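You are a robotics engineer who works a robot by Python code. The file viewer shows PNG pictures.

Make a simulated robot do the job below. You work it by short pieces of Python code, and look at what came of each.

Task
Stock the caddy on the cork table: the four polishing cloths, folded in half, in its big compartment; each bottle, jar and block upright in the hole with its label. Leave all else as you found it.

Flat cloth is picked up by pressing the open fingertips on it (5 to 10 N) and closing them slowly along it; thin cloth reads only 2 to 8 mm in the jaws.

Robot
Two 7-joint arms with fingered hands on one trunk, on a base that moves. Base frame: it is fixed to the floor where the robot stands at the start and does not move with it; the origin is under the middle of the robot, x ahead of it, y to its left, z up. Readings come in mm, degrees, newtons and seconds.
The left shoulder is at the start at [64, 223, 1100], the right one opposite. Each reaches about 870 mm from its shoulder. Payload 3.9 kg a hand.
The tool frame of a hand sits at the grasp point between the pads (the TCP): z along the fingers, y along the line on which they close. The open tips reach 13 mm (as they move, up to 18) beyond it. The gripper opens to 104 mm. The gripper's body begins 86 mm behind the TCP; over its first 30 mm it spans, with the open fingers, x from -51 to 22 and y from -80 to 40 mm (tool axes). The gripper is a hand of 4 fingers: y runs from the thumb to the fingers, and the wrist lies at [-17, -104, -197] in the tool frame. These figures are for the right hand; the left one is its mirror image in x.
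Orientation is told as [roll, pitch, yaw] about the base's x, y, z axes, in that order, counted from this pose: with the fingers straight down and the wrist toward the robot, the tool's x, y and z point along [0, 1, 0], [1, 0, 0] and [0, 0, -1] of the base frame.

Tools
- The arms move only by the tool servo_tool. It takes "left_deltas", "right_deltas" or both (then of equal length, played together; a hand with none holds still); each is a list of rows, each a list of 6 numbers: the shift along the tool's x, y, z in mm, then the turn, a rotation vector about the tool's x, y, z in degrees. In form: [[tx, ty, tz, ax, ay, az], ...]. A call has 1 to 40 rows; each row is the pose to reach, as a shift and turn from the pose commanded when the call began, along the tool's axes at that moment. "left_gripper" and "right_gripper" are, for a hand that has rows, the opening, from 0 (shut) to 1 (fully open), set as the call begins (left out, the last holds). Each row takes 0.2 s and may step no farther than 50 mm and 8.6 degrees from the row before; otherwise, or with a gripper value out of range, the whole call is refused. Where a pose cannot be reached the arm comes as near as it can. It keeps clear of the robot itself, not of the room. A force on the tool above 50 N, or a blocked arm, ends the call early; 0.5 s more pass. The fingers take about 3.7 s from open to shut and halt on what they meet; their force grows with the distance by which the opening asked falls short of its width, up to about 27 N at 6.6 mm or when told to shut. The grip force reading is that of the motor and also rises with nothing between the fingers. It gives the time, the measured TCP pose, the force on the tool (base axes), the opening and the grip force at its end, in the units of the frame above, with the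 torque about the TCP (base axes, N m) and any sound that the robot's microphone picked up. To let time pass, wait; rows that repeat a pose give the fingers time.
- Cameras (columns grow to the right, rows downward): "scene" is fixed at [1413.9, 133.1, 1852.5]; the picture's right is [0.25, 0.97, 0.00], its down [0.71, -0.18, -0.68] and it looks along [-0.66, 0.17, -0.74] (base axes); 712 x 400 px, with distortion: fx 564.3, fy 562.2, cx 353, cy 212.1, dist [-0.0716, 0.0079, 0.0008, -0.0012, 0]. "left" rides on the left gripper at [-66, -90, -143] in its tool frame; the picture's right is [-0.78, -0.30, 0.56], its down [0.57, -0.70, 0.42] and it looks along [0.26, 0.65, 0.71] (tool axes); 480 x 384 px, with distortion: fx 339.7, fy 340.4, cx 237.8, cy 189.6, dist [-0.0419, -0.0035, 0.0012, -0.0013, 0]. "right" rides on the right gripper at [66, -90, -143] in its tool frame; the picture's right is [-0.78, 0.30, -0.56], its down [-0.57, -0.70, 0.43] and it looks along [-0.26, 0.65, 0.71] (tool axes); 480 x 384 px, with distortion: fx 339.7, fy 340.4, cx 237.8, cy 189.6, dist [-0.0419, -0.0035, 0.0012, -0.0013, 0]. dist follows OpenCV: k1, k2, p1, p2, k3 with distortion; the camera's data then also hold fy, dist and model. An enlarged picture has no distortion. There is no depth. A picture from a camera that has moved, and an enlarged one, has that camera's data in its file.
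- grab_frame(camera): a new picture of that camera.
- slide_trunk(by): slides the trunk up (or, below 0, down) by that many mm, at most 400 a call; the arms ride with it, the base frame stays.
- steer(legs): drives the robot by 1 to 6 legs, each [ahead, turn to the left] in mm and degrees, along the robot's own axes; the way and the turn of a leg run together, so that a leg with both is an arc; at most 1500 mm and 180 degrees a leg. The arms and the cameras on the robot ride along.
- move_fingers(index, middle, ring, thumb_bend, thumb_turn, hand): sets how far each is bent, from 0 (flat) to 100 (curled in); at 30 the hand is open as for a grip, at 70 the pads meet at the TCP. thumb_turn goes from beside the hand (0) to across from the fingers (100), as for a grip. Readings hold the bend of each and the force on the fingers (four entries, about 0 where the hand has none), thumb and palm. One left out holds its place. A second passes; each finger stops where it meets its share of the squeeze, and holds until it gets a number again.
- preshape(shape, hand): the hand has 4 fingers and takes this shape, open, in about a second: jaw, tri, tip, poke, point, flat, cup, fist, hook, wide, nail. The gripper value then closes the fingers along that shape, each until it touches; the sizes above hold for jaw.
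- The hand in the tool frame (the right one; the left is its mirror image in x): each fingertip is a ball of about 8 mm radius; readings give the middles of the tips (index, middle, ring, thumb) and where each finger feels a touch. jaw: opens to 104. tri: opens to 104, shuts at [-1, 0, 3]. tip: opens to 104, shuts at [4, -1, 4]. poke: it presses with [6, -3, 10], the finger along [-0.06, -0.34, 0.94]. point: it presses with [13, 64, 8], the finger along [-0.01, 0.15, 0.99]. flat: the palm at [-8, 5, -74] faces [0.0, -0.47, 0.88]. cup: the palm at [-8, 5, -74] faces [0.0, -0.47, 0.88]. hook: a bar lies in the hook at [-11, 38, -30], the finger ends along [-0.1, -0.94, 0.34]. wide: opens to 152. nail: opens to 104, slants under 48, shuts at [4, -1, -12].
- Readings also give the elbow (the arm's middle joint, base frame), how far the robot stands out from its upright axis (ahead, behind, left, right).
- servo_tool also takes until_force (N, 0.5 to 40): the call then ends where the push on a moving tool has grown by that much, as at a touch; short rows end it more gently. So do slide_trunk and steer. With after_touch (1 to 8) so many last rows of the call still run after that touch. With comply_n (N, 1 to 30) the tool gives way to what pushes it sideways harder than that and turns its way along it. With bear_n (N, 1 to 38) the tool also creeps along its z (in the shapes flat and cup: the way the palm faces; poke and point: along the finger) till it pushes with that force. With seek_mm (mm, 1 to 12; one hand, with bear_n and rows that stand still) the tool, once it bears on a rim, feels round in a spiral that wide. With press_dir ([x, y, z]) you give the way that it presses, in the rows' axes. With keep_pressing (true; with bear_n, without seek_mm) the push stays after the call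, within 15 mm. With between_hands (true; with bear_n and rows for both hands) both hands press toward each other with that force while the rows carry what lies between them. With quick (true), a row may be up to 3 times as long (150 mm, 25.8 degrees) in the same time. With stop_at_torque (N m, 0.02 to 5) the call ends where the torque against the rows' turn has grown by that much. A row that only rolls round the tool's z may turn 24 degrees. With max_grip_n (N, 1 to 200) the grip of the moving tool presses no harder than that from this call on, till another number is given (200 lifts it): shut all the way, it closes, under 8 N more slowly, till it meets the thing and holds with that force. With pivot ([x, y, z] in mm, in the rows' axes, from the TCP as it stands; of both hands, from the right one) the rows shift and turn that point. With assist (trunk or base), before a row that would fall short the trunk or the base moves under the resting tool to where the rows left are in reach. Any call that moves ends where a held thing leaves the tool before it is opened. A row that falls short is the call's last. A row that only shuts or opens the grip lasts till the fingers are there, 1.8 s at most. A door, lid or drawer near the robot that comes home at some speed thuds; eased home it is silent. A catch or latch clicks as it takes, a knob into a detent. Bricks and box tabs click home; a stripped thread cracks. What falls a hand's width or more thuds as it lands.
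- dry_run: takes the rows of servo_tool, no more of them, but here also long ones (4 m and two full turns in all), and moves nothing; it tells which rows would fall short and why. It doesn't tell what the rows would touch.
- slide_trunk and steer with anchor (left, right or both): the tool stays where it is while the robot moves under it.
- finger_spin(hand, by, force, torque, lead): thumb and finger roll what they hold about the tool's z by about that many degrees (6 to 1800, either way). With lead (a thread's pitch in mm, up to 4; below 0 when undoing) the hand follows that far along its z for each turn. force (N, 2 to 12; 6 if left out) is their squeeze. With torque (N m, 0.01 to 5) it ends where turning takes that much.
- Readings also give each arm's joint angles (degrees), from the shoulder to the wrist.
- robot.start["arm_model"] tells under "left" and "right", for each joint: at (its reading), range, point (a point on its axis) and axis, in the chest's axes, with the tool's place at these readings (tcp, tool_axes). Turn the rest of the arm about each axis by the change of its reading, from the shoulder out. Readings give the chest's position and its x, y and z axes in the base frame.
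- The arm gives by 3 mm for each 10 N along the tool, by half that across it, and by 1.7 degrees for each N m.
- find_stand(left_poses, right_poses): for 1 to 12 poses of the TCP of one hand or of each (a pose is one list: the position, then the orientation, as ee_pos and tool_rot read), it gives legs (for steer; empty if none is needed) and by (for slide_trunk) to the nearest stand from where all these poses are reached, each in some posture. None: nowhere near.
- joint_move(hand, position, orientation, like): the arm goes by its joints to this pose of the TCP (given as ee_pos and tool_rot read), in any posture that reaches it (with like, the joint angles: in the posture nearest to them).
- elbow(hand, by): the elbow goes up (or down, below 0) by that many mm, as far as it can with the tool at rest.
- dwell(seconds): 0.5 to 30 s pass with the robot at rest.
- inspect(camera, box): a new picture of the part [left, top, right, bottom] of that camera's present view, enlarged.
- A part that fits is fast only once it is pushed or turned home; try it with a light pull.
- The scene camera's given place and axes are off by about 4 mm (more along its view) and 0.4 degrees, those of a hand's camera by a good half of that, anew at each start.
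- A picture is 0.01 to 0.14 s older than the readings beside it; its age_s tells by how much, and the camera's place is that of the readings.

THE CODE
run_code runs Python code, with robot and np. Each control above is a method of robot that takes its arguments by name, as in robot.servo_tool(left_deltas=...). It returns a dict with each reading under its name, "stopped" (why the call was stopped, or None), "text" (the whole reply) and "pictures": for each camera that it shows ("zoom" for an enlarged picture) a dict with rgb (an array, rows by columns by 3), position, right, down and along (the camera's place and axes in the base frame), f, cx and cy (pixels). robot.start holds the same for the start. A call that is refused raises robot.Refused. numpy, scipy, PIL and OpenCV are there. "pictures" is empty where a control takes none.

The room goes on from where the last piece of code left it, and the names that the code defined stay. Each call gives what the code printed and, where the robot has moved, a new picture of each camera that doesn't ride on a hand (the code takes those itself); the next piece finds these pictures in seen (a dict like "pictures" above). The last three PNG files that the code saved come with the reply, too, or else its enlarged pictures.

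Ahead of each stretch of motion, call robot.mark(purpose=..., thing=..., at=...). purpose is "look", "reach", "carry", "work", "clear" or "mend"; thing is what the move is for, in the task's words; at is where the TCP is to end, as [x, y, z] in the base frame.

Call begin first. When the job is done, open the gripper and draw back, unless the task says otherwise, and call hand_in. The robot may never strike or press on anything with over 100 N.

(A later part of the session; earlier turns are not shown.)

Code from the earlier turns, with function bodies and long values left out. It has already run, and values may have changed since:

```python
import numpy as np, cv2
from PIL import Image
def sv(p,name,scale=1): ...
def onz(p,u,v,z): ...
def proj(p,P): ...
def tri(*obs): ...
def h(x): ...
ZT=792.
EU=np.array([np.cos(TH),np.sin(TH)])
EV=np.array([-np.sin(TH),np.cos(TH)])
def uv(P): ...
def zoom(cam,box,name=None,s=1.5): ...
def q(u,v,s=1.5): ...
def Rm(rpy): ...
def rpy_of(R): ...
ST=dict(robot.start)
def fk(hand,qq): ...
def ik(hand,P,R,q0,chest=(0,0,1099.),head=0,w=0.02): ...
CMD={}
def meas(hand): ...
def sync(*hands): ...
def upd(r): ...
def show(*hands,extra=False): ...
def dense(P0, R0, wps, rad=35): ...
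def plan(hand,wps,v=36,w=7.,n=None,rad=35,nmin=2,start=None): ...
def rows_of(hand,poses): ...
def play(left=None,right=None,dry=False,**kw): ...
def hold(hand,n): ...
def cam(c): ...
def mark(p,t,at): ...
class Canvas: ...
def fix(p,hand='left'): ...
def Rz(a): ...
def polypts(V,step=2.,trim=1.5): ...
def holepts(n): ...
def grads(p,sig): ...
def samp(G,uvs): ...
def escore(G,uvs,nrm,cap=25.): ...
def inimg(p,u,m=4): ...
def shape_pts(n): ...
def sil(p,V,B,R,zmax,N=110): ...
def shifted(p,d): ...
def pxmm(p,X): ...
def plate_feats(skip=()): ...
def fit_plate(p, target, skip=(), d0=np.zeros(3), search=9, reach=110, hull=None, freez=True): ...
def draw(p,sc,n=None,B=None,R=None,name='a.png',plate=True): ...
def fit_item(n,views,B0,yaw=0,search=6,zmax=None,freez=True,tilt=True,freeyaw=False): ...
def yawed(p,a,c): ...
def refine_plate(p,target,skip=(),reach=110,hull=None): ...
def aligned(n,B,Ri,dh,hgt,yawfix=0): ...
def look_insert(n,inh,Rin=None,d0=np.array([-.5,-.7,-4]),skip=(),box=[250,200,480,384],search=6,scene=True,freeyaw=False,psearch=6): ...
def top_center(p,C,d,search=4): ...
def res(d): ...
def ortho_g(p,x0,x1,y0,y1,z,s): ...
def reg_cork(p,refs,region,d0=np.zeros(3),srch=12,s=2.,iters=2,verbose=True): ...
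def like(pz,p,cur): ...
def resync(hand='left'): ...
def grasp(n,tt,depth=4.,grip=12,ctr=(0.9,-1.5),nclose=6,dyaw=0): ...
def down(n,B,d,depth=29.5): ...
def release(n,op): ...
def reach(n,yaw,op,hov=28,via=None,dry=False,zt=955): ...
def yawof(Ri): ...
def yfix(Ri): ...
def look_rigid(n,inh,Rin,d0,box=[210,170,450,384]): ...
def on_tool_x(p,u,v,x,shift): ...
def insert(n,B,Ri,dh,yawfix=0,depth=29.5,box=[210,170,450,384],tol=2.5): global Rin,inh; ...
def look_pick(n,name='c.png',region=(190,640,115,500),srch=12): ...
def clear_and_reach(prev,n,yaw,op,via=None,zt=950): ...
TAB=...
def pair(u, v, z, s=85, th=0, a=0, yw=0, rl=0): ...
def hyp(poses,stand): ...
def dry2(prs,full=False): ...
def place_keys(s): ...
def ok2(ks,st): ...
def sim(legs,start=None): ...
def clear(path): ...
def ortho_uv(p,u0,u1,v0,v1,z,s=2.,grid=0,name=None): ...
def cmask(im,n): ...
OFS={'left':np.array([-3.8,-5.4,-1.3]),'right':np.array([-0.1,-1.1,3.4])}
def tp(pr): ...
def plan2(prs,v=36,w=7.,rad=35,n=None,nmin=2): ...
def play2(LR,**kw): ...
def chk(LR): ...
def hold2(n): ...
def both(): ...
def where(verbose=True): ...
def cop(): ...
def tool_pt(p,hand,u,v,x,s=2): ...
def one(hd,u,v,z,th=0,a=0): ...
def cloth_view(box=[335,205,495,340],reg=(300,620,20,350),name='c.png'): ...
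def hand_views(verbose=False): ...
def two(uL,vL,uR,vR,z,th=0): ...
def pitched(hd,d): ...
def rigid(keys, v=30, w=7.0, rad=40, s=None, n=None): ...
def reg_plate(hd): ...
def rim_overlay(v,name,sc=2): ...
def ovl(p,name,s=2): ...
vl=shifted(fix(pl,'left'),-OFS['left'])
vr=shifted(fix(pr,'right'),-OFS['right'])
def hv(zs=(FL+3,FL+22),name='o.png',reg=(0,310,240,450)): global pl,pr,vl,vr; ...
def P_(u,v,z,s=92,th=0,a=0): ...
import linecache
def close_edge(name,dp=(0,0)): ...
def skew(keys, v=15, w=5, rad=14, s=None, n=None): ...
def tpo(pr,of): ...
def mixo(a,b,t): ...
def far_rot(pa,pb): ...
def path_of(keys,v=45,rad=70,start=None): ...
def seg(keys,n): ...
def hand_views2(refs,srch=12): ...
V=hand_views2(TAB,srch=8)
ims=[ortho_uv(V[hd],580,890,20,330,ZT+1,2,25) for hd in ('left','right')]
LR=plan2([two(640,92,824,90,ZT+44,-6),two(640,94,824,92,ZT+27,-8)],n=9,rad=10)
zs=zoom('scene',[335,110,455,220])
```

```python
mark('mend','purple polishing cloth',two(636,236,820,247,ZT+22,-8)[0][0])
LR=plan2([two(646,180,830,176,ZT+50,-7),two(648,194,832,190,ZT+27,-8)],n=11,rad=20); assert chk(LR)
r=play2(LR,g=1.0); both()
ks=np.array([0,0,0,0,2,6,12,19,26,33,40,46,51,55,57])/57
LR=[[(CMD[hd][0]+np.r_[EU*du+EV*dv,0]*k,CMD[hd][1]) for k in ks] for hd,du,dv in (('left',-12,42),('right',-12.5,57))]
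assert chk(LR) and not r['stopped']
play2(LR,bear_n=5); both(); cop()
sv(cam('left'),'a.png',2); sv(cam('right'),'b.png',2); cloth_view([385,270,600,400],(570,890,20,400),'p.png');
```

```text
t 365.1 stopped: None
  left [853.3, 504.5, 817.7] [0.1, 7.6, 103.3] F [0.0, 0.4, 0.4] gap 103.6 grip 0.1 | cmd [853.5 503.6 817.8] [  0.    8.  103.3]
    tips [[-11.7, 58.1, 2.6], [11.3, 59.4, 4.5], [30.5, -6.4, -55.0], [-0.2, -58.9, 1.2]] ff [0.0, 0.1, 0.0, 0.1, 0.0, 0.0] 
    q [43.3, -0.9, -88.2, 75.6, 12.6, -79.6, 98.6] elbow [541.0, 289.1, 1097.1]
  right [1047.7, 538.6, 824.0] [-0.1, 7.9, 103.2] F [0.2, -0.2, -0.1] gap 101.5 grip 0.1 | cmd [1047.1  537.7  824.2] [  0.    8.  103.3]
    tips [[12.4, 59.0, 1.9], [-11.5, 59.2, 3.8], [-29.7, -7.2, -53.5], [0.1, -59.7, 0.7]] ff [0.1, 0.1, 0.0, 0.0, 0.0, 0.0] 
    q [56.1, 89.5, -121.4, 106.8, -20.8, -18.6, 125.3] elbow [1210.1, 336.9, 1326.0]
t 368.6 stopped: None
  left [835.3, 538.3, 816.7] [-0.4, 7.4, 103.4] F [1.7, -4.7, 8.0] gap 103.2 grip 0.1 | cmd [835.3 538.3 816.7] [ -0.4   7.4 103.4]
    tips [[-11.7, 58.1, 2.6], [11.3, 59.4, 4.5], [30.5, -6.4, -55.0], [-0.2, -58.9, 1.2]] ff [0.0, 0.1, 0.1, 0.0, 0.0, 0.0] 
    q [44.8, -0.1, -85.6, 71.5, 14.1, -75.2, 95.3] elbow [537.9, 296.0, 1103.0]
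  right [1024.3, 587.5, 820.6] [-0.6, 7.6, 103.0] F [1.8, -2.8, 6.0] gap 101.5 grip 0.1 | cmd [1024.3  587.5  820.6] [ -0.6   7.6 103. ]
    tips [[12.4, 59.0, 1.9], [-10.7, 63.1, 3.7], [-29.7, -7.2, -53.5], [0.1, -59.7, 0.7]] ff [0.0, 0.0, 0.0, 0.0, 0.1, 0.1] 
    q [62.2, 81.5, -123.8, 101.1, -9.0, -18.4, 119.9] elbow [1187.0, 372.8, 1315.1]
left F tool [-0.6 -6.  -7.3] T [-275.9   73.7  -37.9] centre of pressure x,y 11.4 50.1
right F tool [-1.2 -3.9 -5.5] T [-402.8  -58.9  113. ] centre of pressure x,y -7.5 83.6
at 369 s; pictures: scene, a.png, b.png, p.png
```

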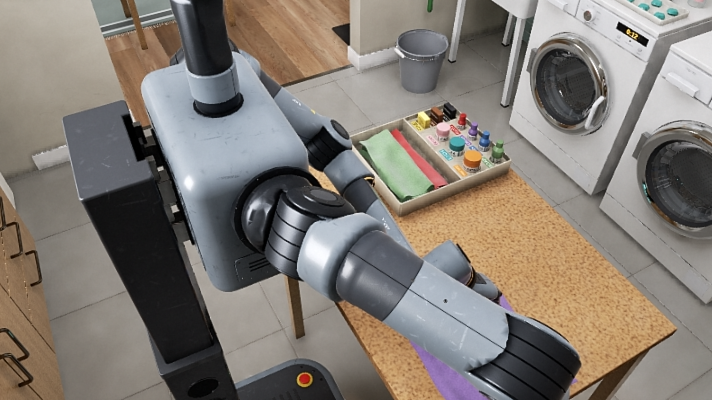

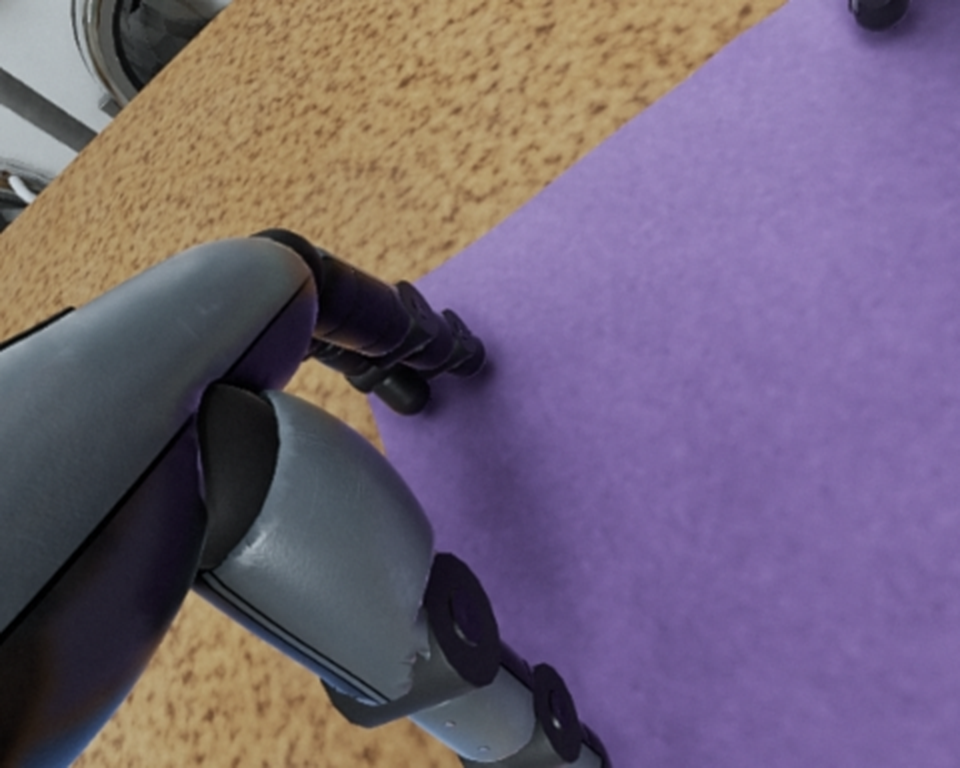

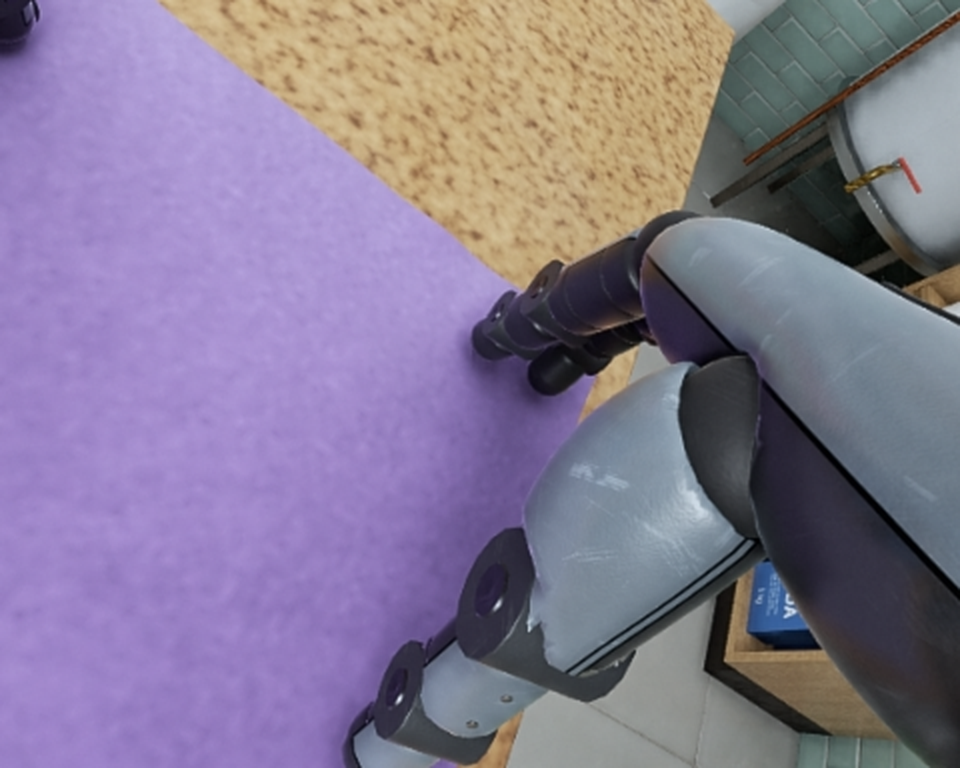

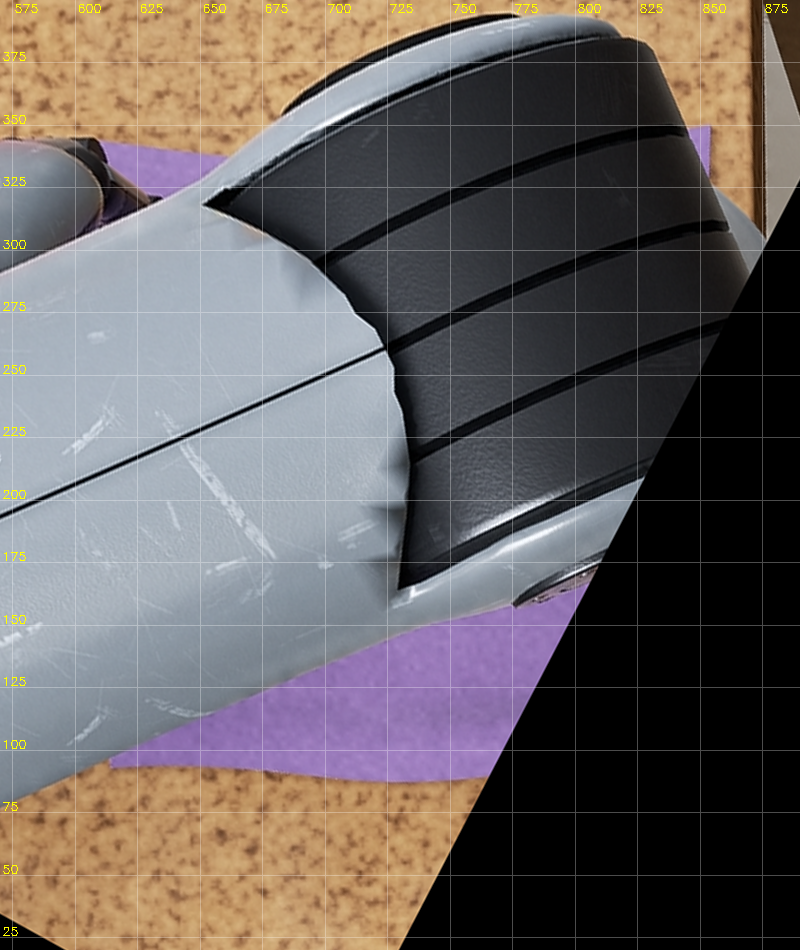

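```python
sync()
mark('reach','purple polishing cloth',tp(pair(735,118,ZT+14,92))[0][0])
LR=plan2([two(638,229,822,239,ZT+52,-7),two(644,114,828,114,ZT+56,0.3)],v=22,rad=20); assert chk(LR)
r=play2(LR,g=0.52); sync(); both()
V=hand_views2(TAB,srch=8)
sv(cam('left'),'a.png',2); sv(cam('right'),'b.png',2)
ims=[ortho_uv(V[hd],580,890,60,370,ZT+1,2,25) for hd in ('left','right')]
Image.fromarray(np.concatenate(ims,1)).save('o.png')
```

```text
t 371.1 stopped: None
  left [864.9, 427.8, 844.4] [0.3, 0.6, 103.2] F [-0.2, 0.5, 0.0] gap 54.1 grip 0.1 | cmd [864.9 427.8 844.4] [  0.3   0.6 103.2]
    tips [[-9.5, 35.2, 4.3], [11.4, 34.9, 3.8], [30.5, -6.4, -55.0], [0.3, -35.8, 2.6]] ff [0.1, 0.1, 0.0, 0.1, 0.0, 0.0] 
    q [38.4, 0.8, -95.5, 89.3, 1.2, -92.6, 106.7] elbow [532.0, 268.0, 1077.9]
  right [1059.5, 465.4, 851.0] [0.6, 0.5, 103.8] F [0.2, 0.0, -0.5] gap 53.5 grip 0.1 | cmd [1059.5  465.4  851. ] [  0.6   0.5 103.8]
    tips [[10.1, 34.6, 4.0], [-11.4, 35.2, 4.2], [-29.7, -7.2, -53.5], [-0.6, -36.5, 2.4]] ff [0.0, 0.0, 0.0, 0.1, 0.0, 0.1] 
    q [38.5, 102.0, -110.4, 116.4, -52.1, -25.0, 145.5] elbow [1233.8, 278.1, 1352.1]
few matches 0
few matches 1
at 371 s; pictures: scene, a.png, b.png, o.png
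```

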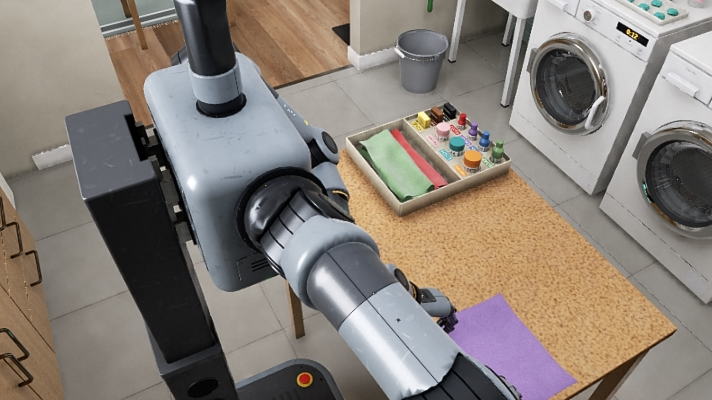

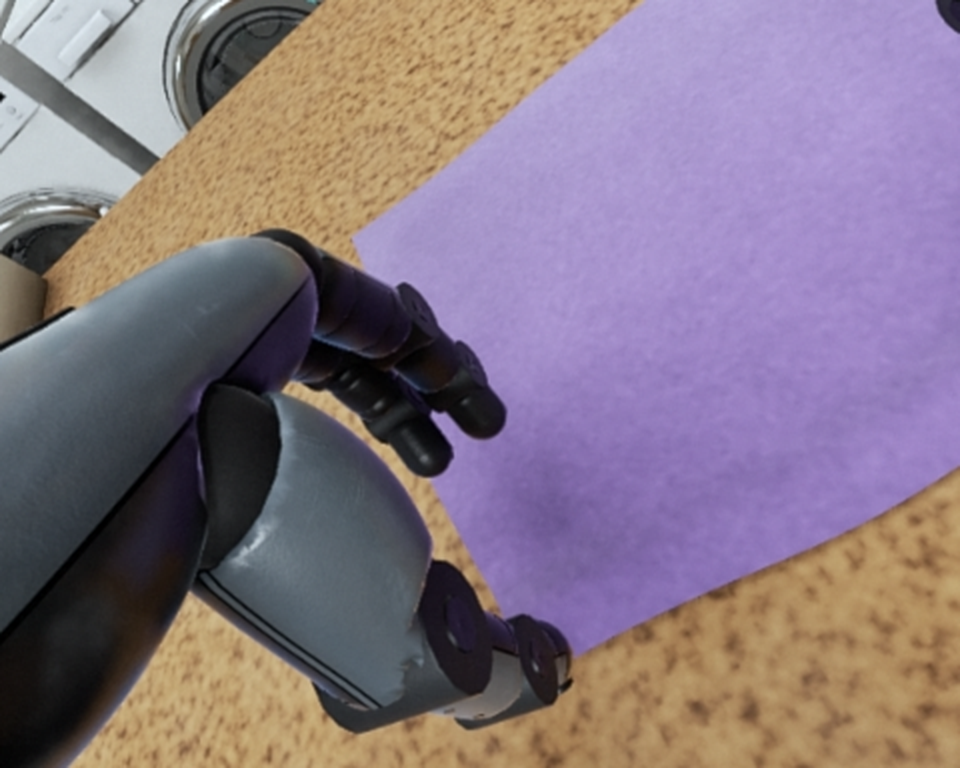

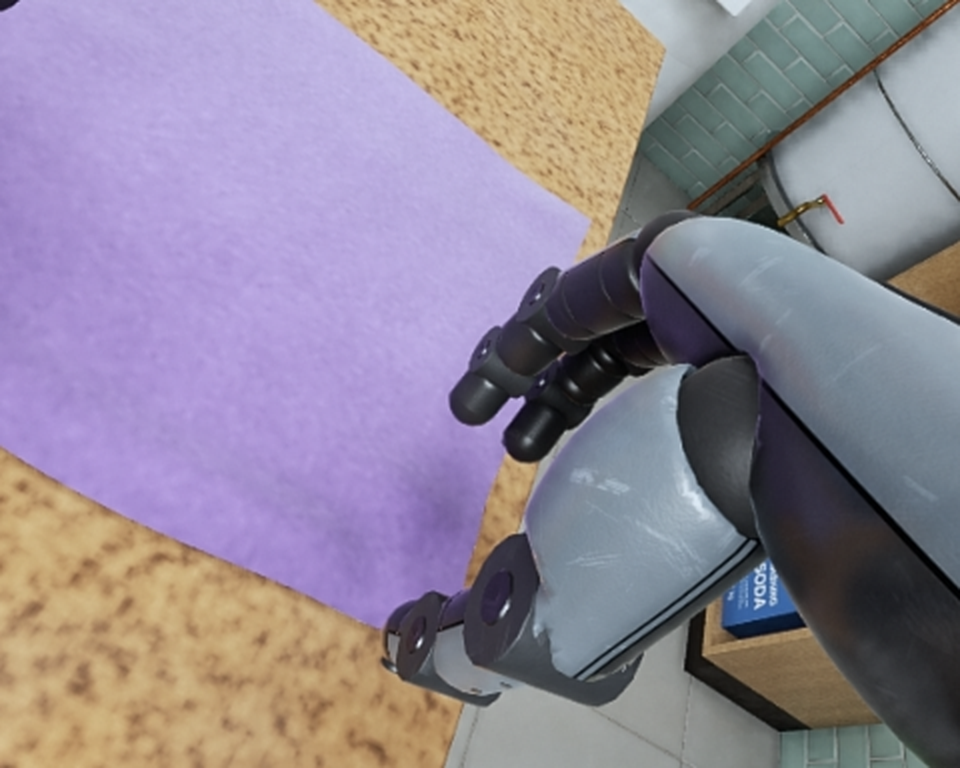

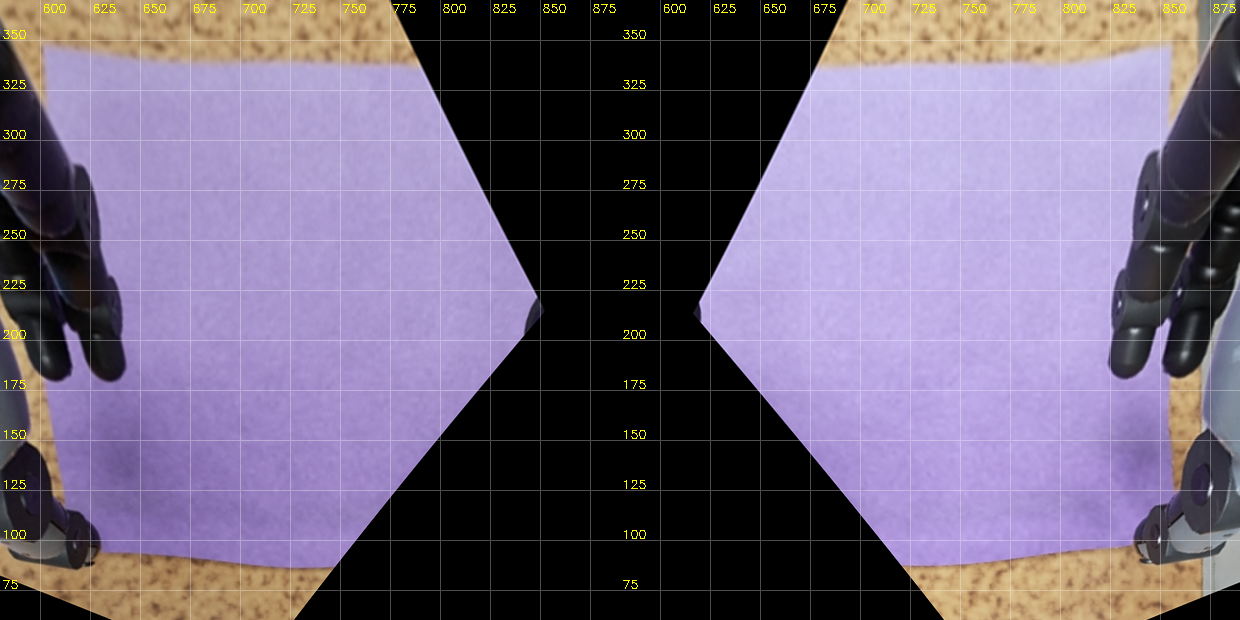

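```python
LR=plan2([two(642,117,826,120,ZT+32,0.2),[one('left',642,117,ZT+20,0.2),one('right',826,120,ZT+20,-0.2)]],v=14,rad=10); assert chk(LR)
play2(LR); play2(hold2(4),bear_n=7); both(); cop()
zoom('left',[190,180,330,384],'a.png',2); zoom('right',[150,180,290,384],'b.png',2)
```

```text
t 373.6 stopped: None
  left [865.5, 428.0, 807.2] [-0.1, -0.9, 103.2] F [-0.6, 0.9, 6.0] gap 54.4 grip 0.0 | cmd [865.5 428.  807.2] [ -0.1  -0.9 103.2]
    tips [[-9.5, 35.2, 4.3], [11.4, 34.9, 3.8], [30.5, -6.4, -55.0], [0.3, -35.8, 2.6]] ff [0.0, 0.1, 0.1, 0.0, 0.2, 0.0] 
    q [36.6, -0.7, -98.7, 82.0, -1.6, -87.1, 109.7] elbow [539.0, 258.8, 1072.9]
  right [1058.0, 469.0, 813.0] [-0.4, -0.2, 103.1] F [1.4, 0.3, 7.3] gap 53.5 grip 0.0 | cmd [1058.  469.  813.] [ -0.4  -0.2 103.1]
    tips [[10.1, 34.6, 4.0], [-11.4, 35.2, 4.2], [-29.7, -7.2, -53.5], [-0.6, -36.5, 2.4]] ff [0.0, 0.0, 0.1, 0.0, 4.6, 0.0] 
    q [39.7, 93.6, -114.4, 109.7, -52.2, -29.9, 148.1] elbow [1227.9, 303.0, 1319.2]
  ! right_touch: [-, -, -, [3.6, -41.3, 13.1]]
left F tool [ 0.4  1.1 -6. ] T [-151.7   77.9  -28.5] centre of pressure x,y 12.1 22.6
right F tool [-1.5  0.  -7.3] T [ 26.6 -24.8  39.7] centre of pressure x,y -0.4 -3.6
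at 374 s; pictures: scene, a.png, b.png
```

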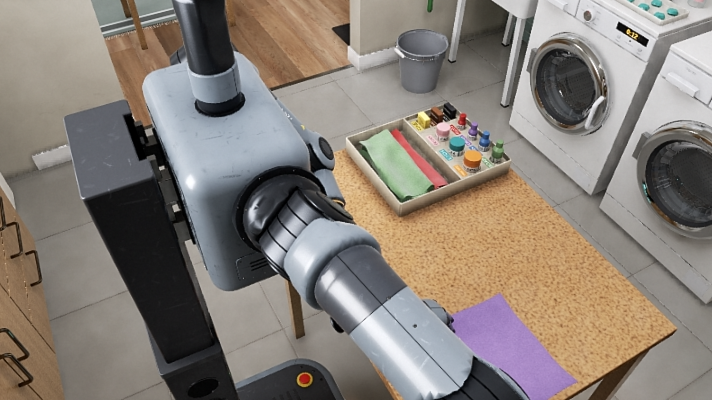

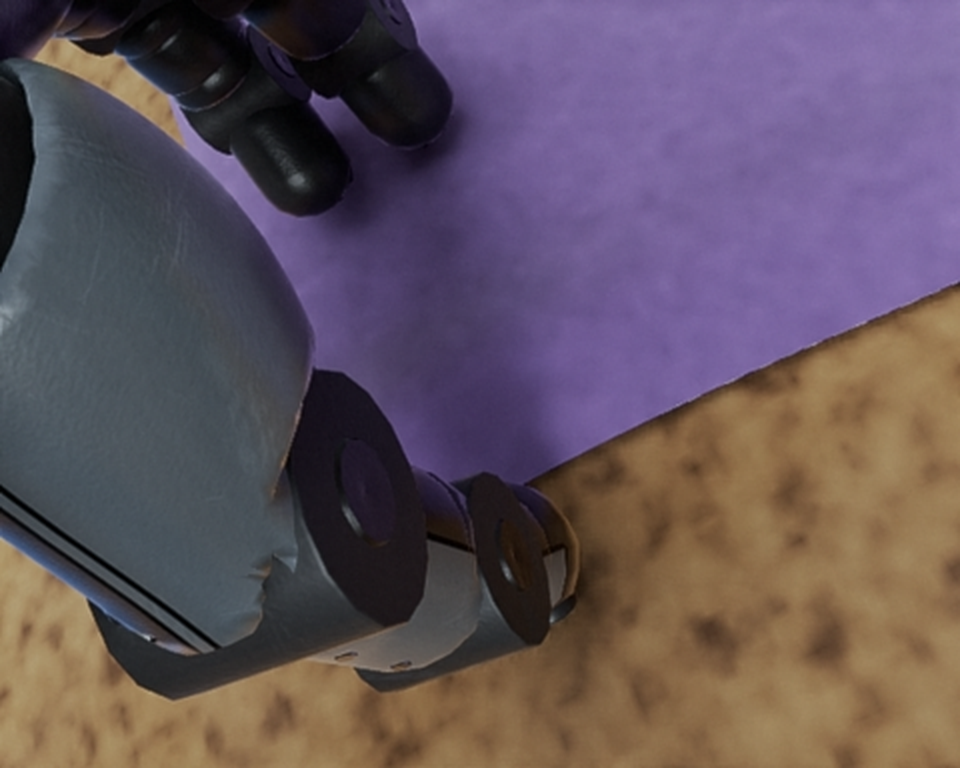

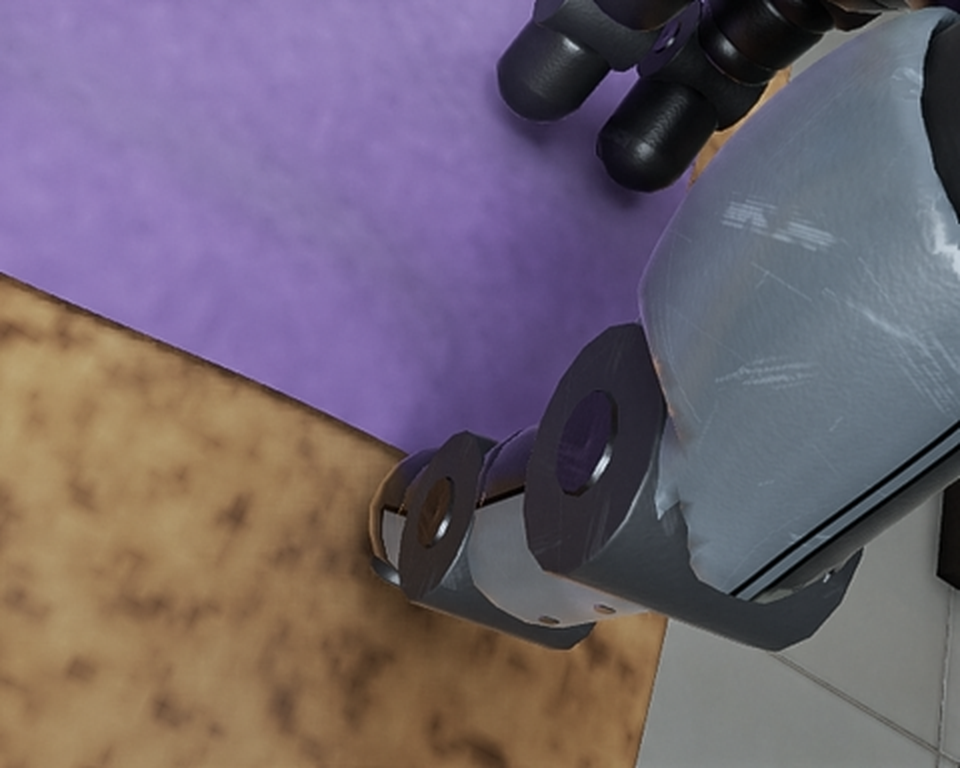

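```python
close_edge('purple polishing cloth',(-0.45,0.1))
sv(cam('left'),'a.png',2); sv(cam('right'),'b.png',2)
```

```text
t 376.5 stopped: None
  left [861.9, 450.0, 806.6] [-0.2, -0.8, 103.1] F [1.6, -2.0, 4.3] gap 0.0 grip 27.1 | cmd [861.9 450.  806.6] [ -0.2  -0.8 103.1]
    tips [[-6.5, -1.2, 3.3], [10.9, -1.0, 0.2], [30.4, -7.5, -56.5], [1.9, -7.0, 1.4]] ff [0.0, 0.0, 0.0, 0.0, 0.0, 0.0] 
    q [37.8, -0.5, -96.7, 80.0, -0.5, -84.6, 108.0] elbow [539.0, 265.1, 1077.0]
  right [1052.4, 491.0, 811.9] [-0.1, 0.1, 103.1] F [-0.4, -3.6, 7.5] gap 6.0 grip 26.9 | cmd [1052.4  491.   811.9] [ -0.1   0.1 103.1]
    tips [[7.0, -4.1, 1.8], [-12.0, -4.0, -0.8], [-30.3, -6.5, -56.1], [0.9, -18.8, 2.2]] ff [0.0, 0.0, 0.0, 0.0, 4.8, 0.1] 
    q [41.3, 91.8, -113.0, 107.7, -48.1, -27.3, 145.8] elbow [1224.1, 310.1, 1313.9]
  ! right_touch: [-, -, -, [3.3, -22.7, 12.2]]
t 377.7 stopped: None
  left [859.6, 453.1, 807.7] [-0.1, -0.9, 103.3] F [0.6, -0.2, 1.2] gap 0.0 grip 26.9 | cmd [861.9 450.  810.1] [ -0.2  -0.8 103.1]
    tips [[-7.0, -3.1, 3.0], [10.9, -1.0, 0.2], [29.6, -5.8, -63.7], [1.9, -7.0, 1.4]] ff [0.0, 0.0, 0.0, 0.1, 0.0, 0.0] 
    q [37.9, -0.3, -96.5, 80.2, -0.6, -84.8, 107.7] elbow [537.0, 265.0, 1077.0]
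  right [1051.4, 493.6, 813.9] [-0.1, 0.0, 103.2] F [-0.7, -0.3, 0.2] gap 0.0 grip 26.8 | cmd [1052.4  491.   815.4] [ -0.1   0.1 103.1]
    tips [[5.7, -4.0, 2.1], [-12.1, -5.3, 1.5], [-30.0, -4.6, -63.7], [0.2, -18.2, 1.8]] ff [0.1, 0.0, 0.0, 0.1, 0.1, 0.0] 
    q [41.3, 92.2, -112.9, 108.1, -48.1, -27.3, 145.6] elbow [1224.2, 310.0, 1316.1]
at 378 s; pictures: scene, a.png, b.png
```

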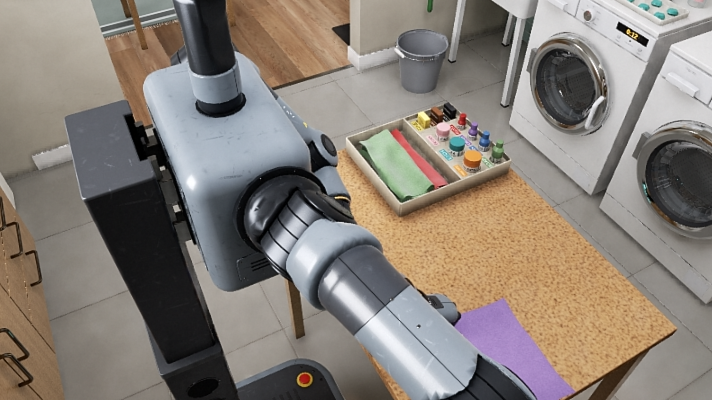

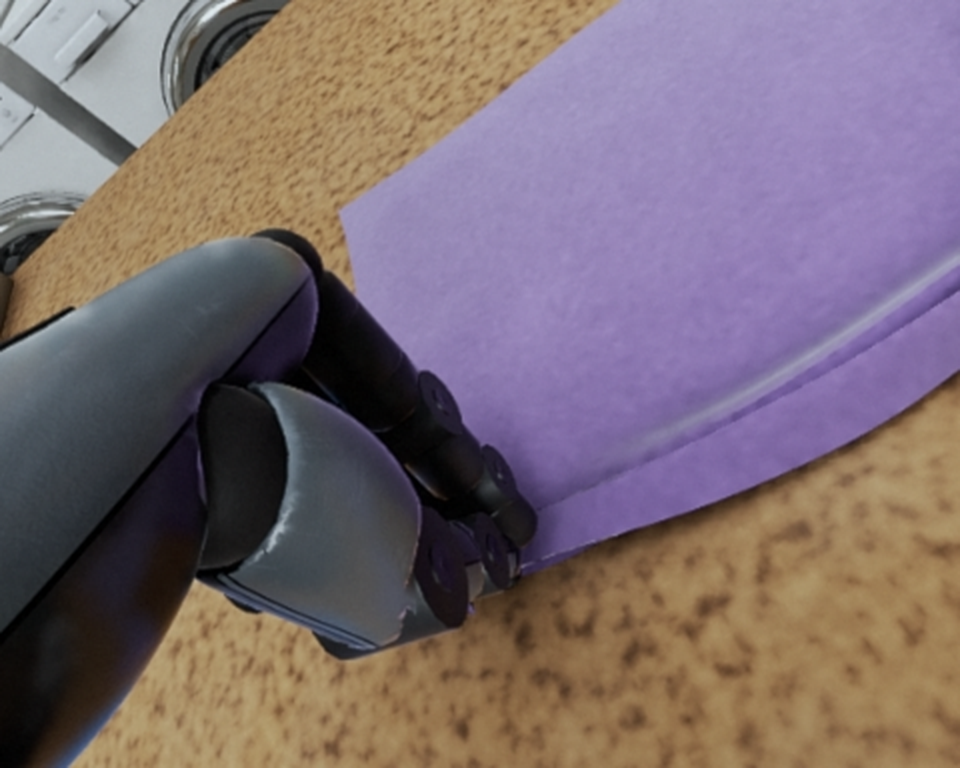

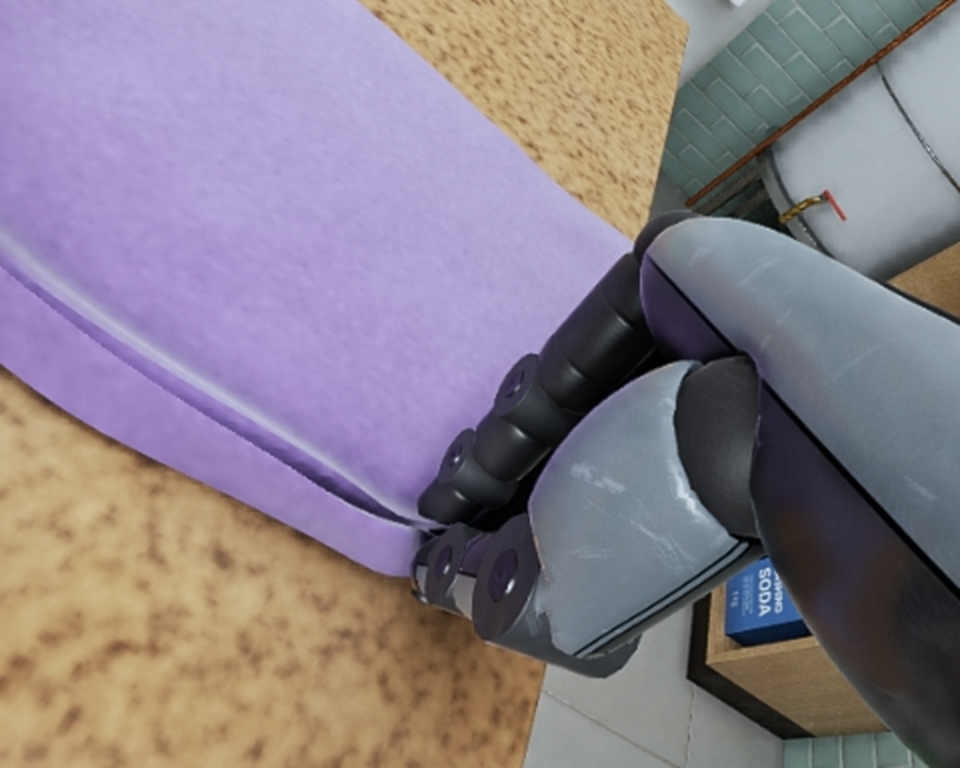

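```python
cloth_view([430,275,600,400],(570,890,200,400),'p.png')
dz=77
ks=[(734,150,ZT+45),(738,240,ZT+55),(740,312,ZT+52),(740,312,ZT+12),(740,290,ZT+12),(735,290,ZT+150),(690,320,ZT+300),(570,350,ZT+320),(447,370,ZT+330),(300,390,ZT+335),(155,405,ZT+340)]
prs=[tp(pair(*k,91)) for k in ks]
prs+=[tp(pair(155,405,1050+dz,90)),tp(pair(155,340,985+dz,90)),tp(pair(155,272,918+dz,90)),tp(pair(155,320,905+dz,90,8)),tp(pair(155,362,868+dz,90,22))]
print(dry2(prs))
prs=prs[:11]+[tp(pair(155,405,1050,90)),tp(pair(155,340,985,90)),tp(pair(155,272,918,90)),tp(pair(155,320,905,90,8)),tp(pair(155,362,868,90,22))]
print('same trunk:',dry2(prs))
```

```text
every row is in reach
same trunk: every row is in reach
at 378 s; pictures: scene, p.png
```

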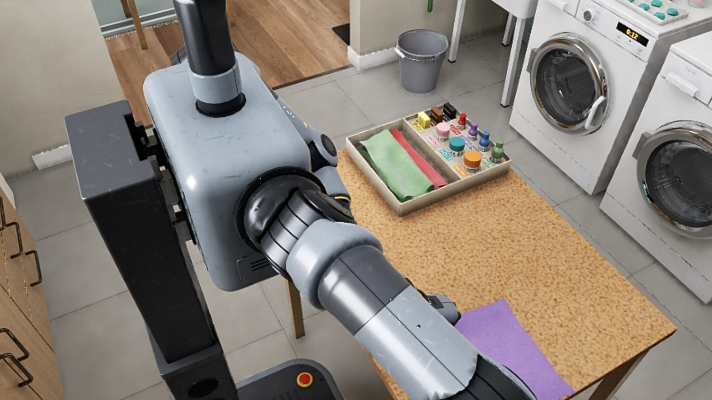

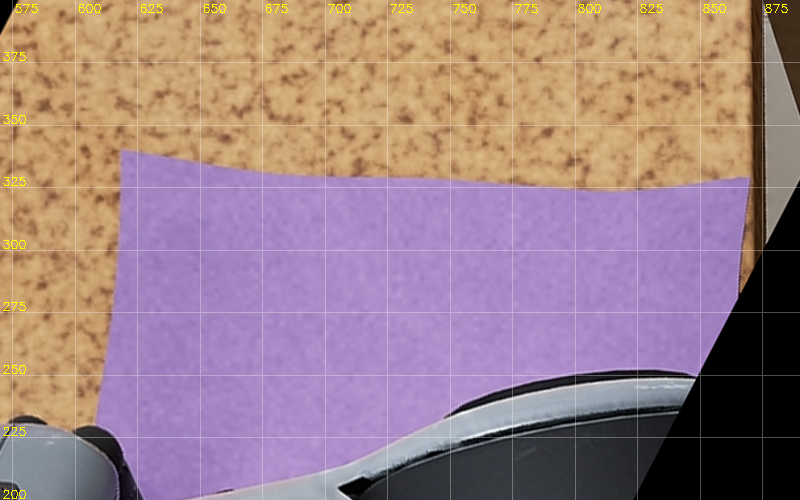

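```python
sync()
print([uv(meas(hd)[0]-OFS[hd]) for hd in ('left','right')])
mark('mend','purple polishing cloth',two(650,316,834,307,ZT+14)[0][0])
LR=plan2([two(642,140,826,142,ZT+30,0.3)],n=7); assert chk(LR)
r=play2(LR,g=0.42); print(r['stopped'],ST['left_finger_gap'],ST['right_finger_gap'])
if not r['stopped']:
    LR=plan2([two(643,150,827,151,ZT+56,0.3),two(650,314,834,305,ZT+50,0.3)],v=26,rad=20); assert chk(LR)
    r=play2(LR); sync(); both()
    TABX=TAB+[zoom('scene',[420,200,600,330])]
    V=hand_views2(TABX,srch=8)
    sv(cam('left'),'a.png',2); sv(cam('right'),'b.png',2)
    ims=[ortho_uv(V[hd],580,890,250,420,ZT+1,2,25) for hd in ('left','right')]
    Image.fromarray(np.concatenate(ims,1)).save('o.png')
```

```text
[array([642.3, 143.5]), array([826.1, 146.1])]
None 43.6 44.5
t 382.7 stopped: None
  left [827.6, 621.1, 840.8] [-0.1, -0.5, 103.6] F [-0.1, 0.2, 0.1] gap 43.6 grip 0.0 | cmd [827.6 621.1 840.8] [ -0.1  -0.5 103.6]
    tips [[-9.0, 30.0, 3.8], [11.5, 29.0, 4.0], [30.0, -6.9, -53.6], [-0.6, -31.4, 2.9]] ff [0.0, 0.0, 0.0, 0.1, 0.0, 0.0] 
    q [58.7, -2.6, -92.9, 60.9, 21.5, -67.6, 100.9] elbow [556.9, 337.0, 1151.0]
  right [1023.4, 650.1, 845.7] [-0.1, 0.1, 103.1] F [0.1, -0.4, 0.0] gap 44.5 grip 0.0 | cmd [1023.4  650.1  845.7] [ -0.1   0.1 103.1]
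    tips [[10.2, 30.2, 3.9], [-10.6, 30.3, 3.9], [-29.6, -7.2, -54.0], [-0.3, -30.7, 3.2]] ff [0.1, 0.0, 0.0, 0.0, 0.0, 0.0] 
    q [58.5, 81.6, -114.6, 94.5, -18.1, -15.3, 126.8] elbow [1189.0, 370.1, 1308.9]
matches 276 x [11.53, -2.52, 0.06, -0.5, -1.46, -0.17] rms 0.02
left told-scene [-16.6   3.9   3.1] TCP uv [651.7 311.4] height 45.7
matches 140 x [-0.55, 4.5, -5.13, 0.11, -0.13, 0.38] rms 0.03
right told-scene [ 0.8 -5.2  4.8] TCP uv [834.1 307.4] height 48.9
at 383 s; pictures: scene, a.png, b.png, o.png
```

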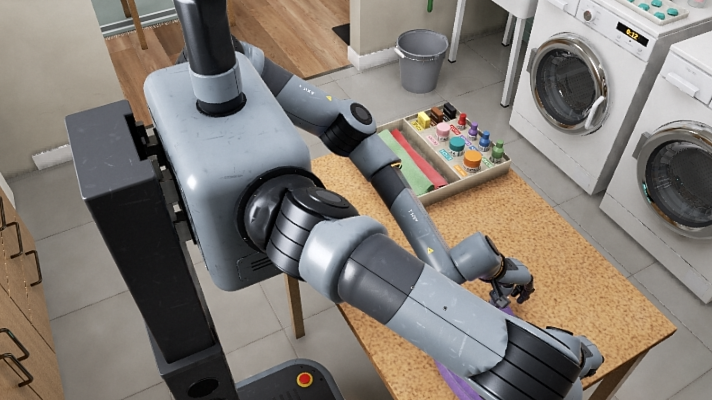

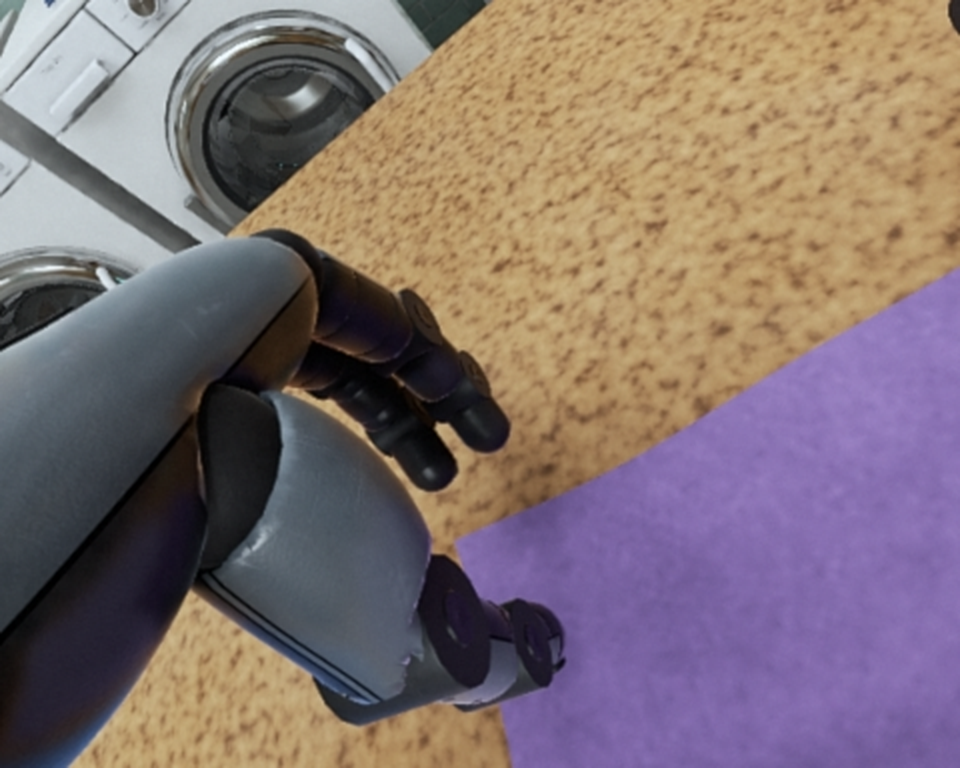

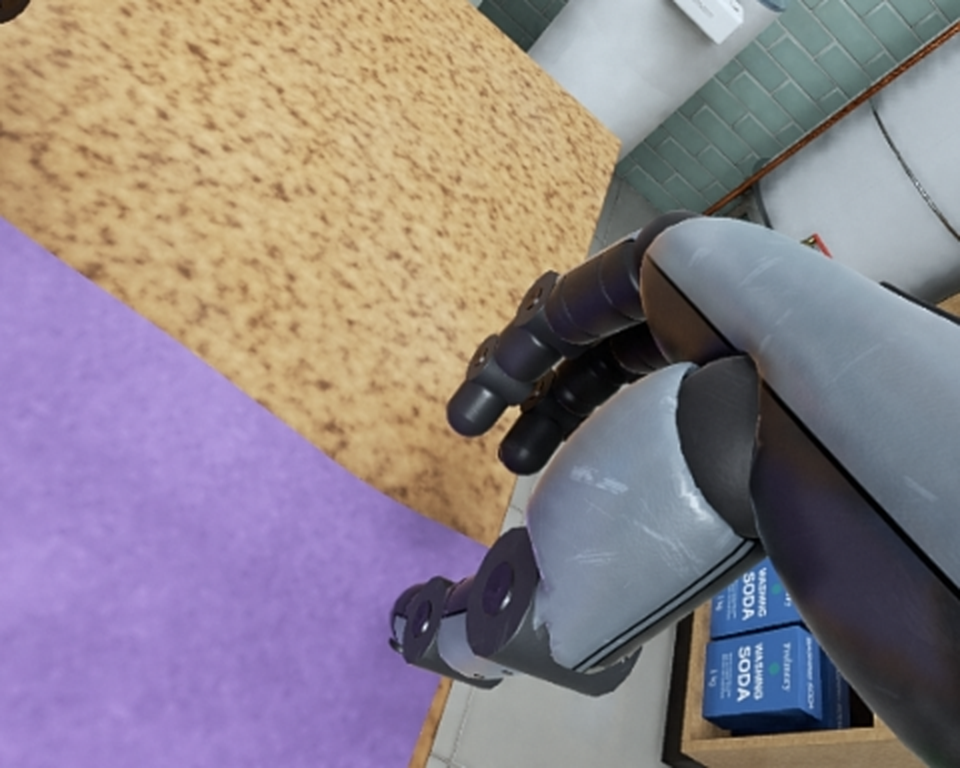

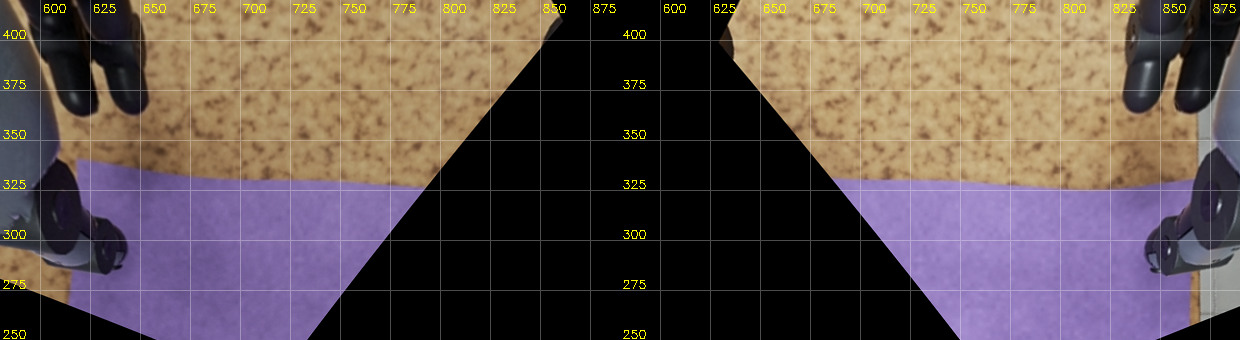

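```python
OFS['left']=V['left_o'].copy(); OFS['right']=V['right_o'].copy(); OF_PUR={k:v.copy() for k,v in OFS.items()}
mark('reach','purple polishing cloth',two(650,318,834,308.5,ZT+14)[0][0])
LR=plan2([two(650,318,834,308.5,ZT+30,-1),[one('left',650,318,ZT+20,-1.5),one('right',834,308.5,ZT+20,-2.2)]],v=12,rad=8); assert chk(LR)
play2(LR); play2(hold2(4),bear_n=7); both(); cop()
zoom('left',[190,180,330,384],'a.png',2); zoom('right',[150,180,290,384],'b.png',2)
```

```text
t 385.5 stopped: None
  left [824.6, 626.4, 812.9] [0.1, 1.1, 103.2] F [0.1, 1.6, 6.4] gap 43.8 grip 0.1 | cmd [824.6 626.4 812.9] [  0.1   1.1 103.2]
    tips [[-9.0, 30.0, 3.8], [11.5, 29.0, 4.0], [30.0, -6.9, -53.6], [-0.6, -31.4, 2.9]] ff [0.9, 5.2, 0.0, 0.0, 0.0, 0.0] 
    q [62.0, -6.0, -100.5, 52.9, 29.8, -60.3, 102.8] elbow [575.1, 341.0, 1159.8]
  right [1022.5, 652.8, 813.1] [0.2, 0.8, 103.1] F [0.5, 0.0, 8.8] gap 42.8 grip 0.1 | cmd [1022.5  652.8  813.1] [  0.2   0.8 103.1]
    tips [[8.9, 27.8, 4.1], [-10.6, 28.8, 4.4], [-29.6, -7.2, -54.0], [-0.3, -30.7, 3.2]] ff [6.0, 2.8, 0.0, 0.0, 0.0, 0.0] 
    q [52.5, 76.5, -109.9, 87.4, -20.4, -13.5, 128.8] elbow [1181.1, 377.1, 1278.9]
  ! left_touch: [[-13.0, 31.0, 13.2], [14.7, 26.9, 12.0], -, -]
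  ! right_touch: [[14.7, 30.4, 12.3], [-12.0, 27.5, 12.7], -, -]
left F tool [-0.5  1.4 -6.4] T [-74.4  54.8  18.8] centre of pressure x,y 9.6 8.3
right F tool [-0.5 -0.2 -8.8] T [-315.7  -11.1   49.1] centre of pressure x,y -0.5 36.3
at 385 s; pictures: scene, a.png, b.png
```

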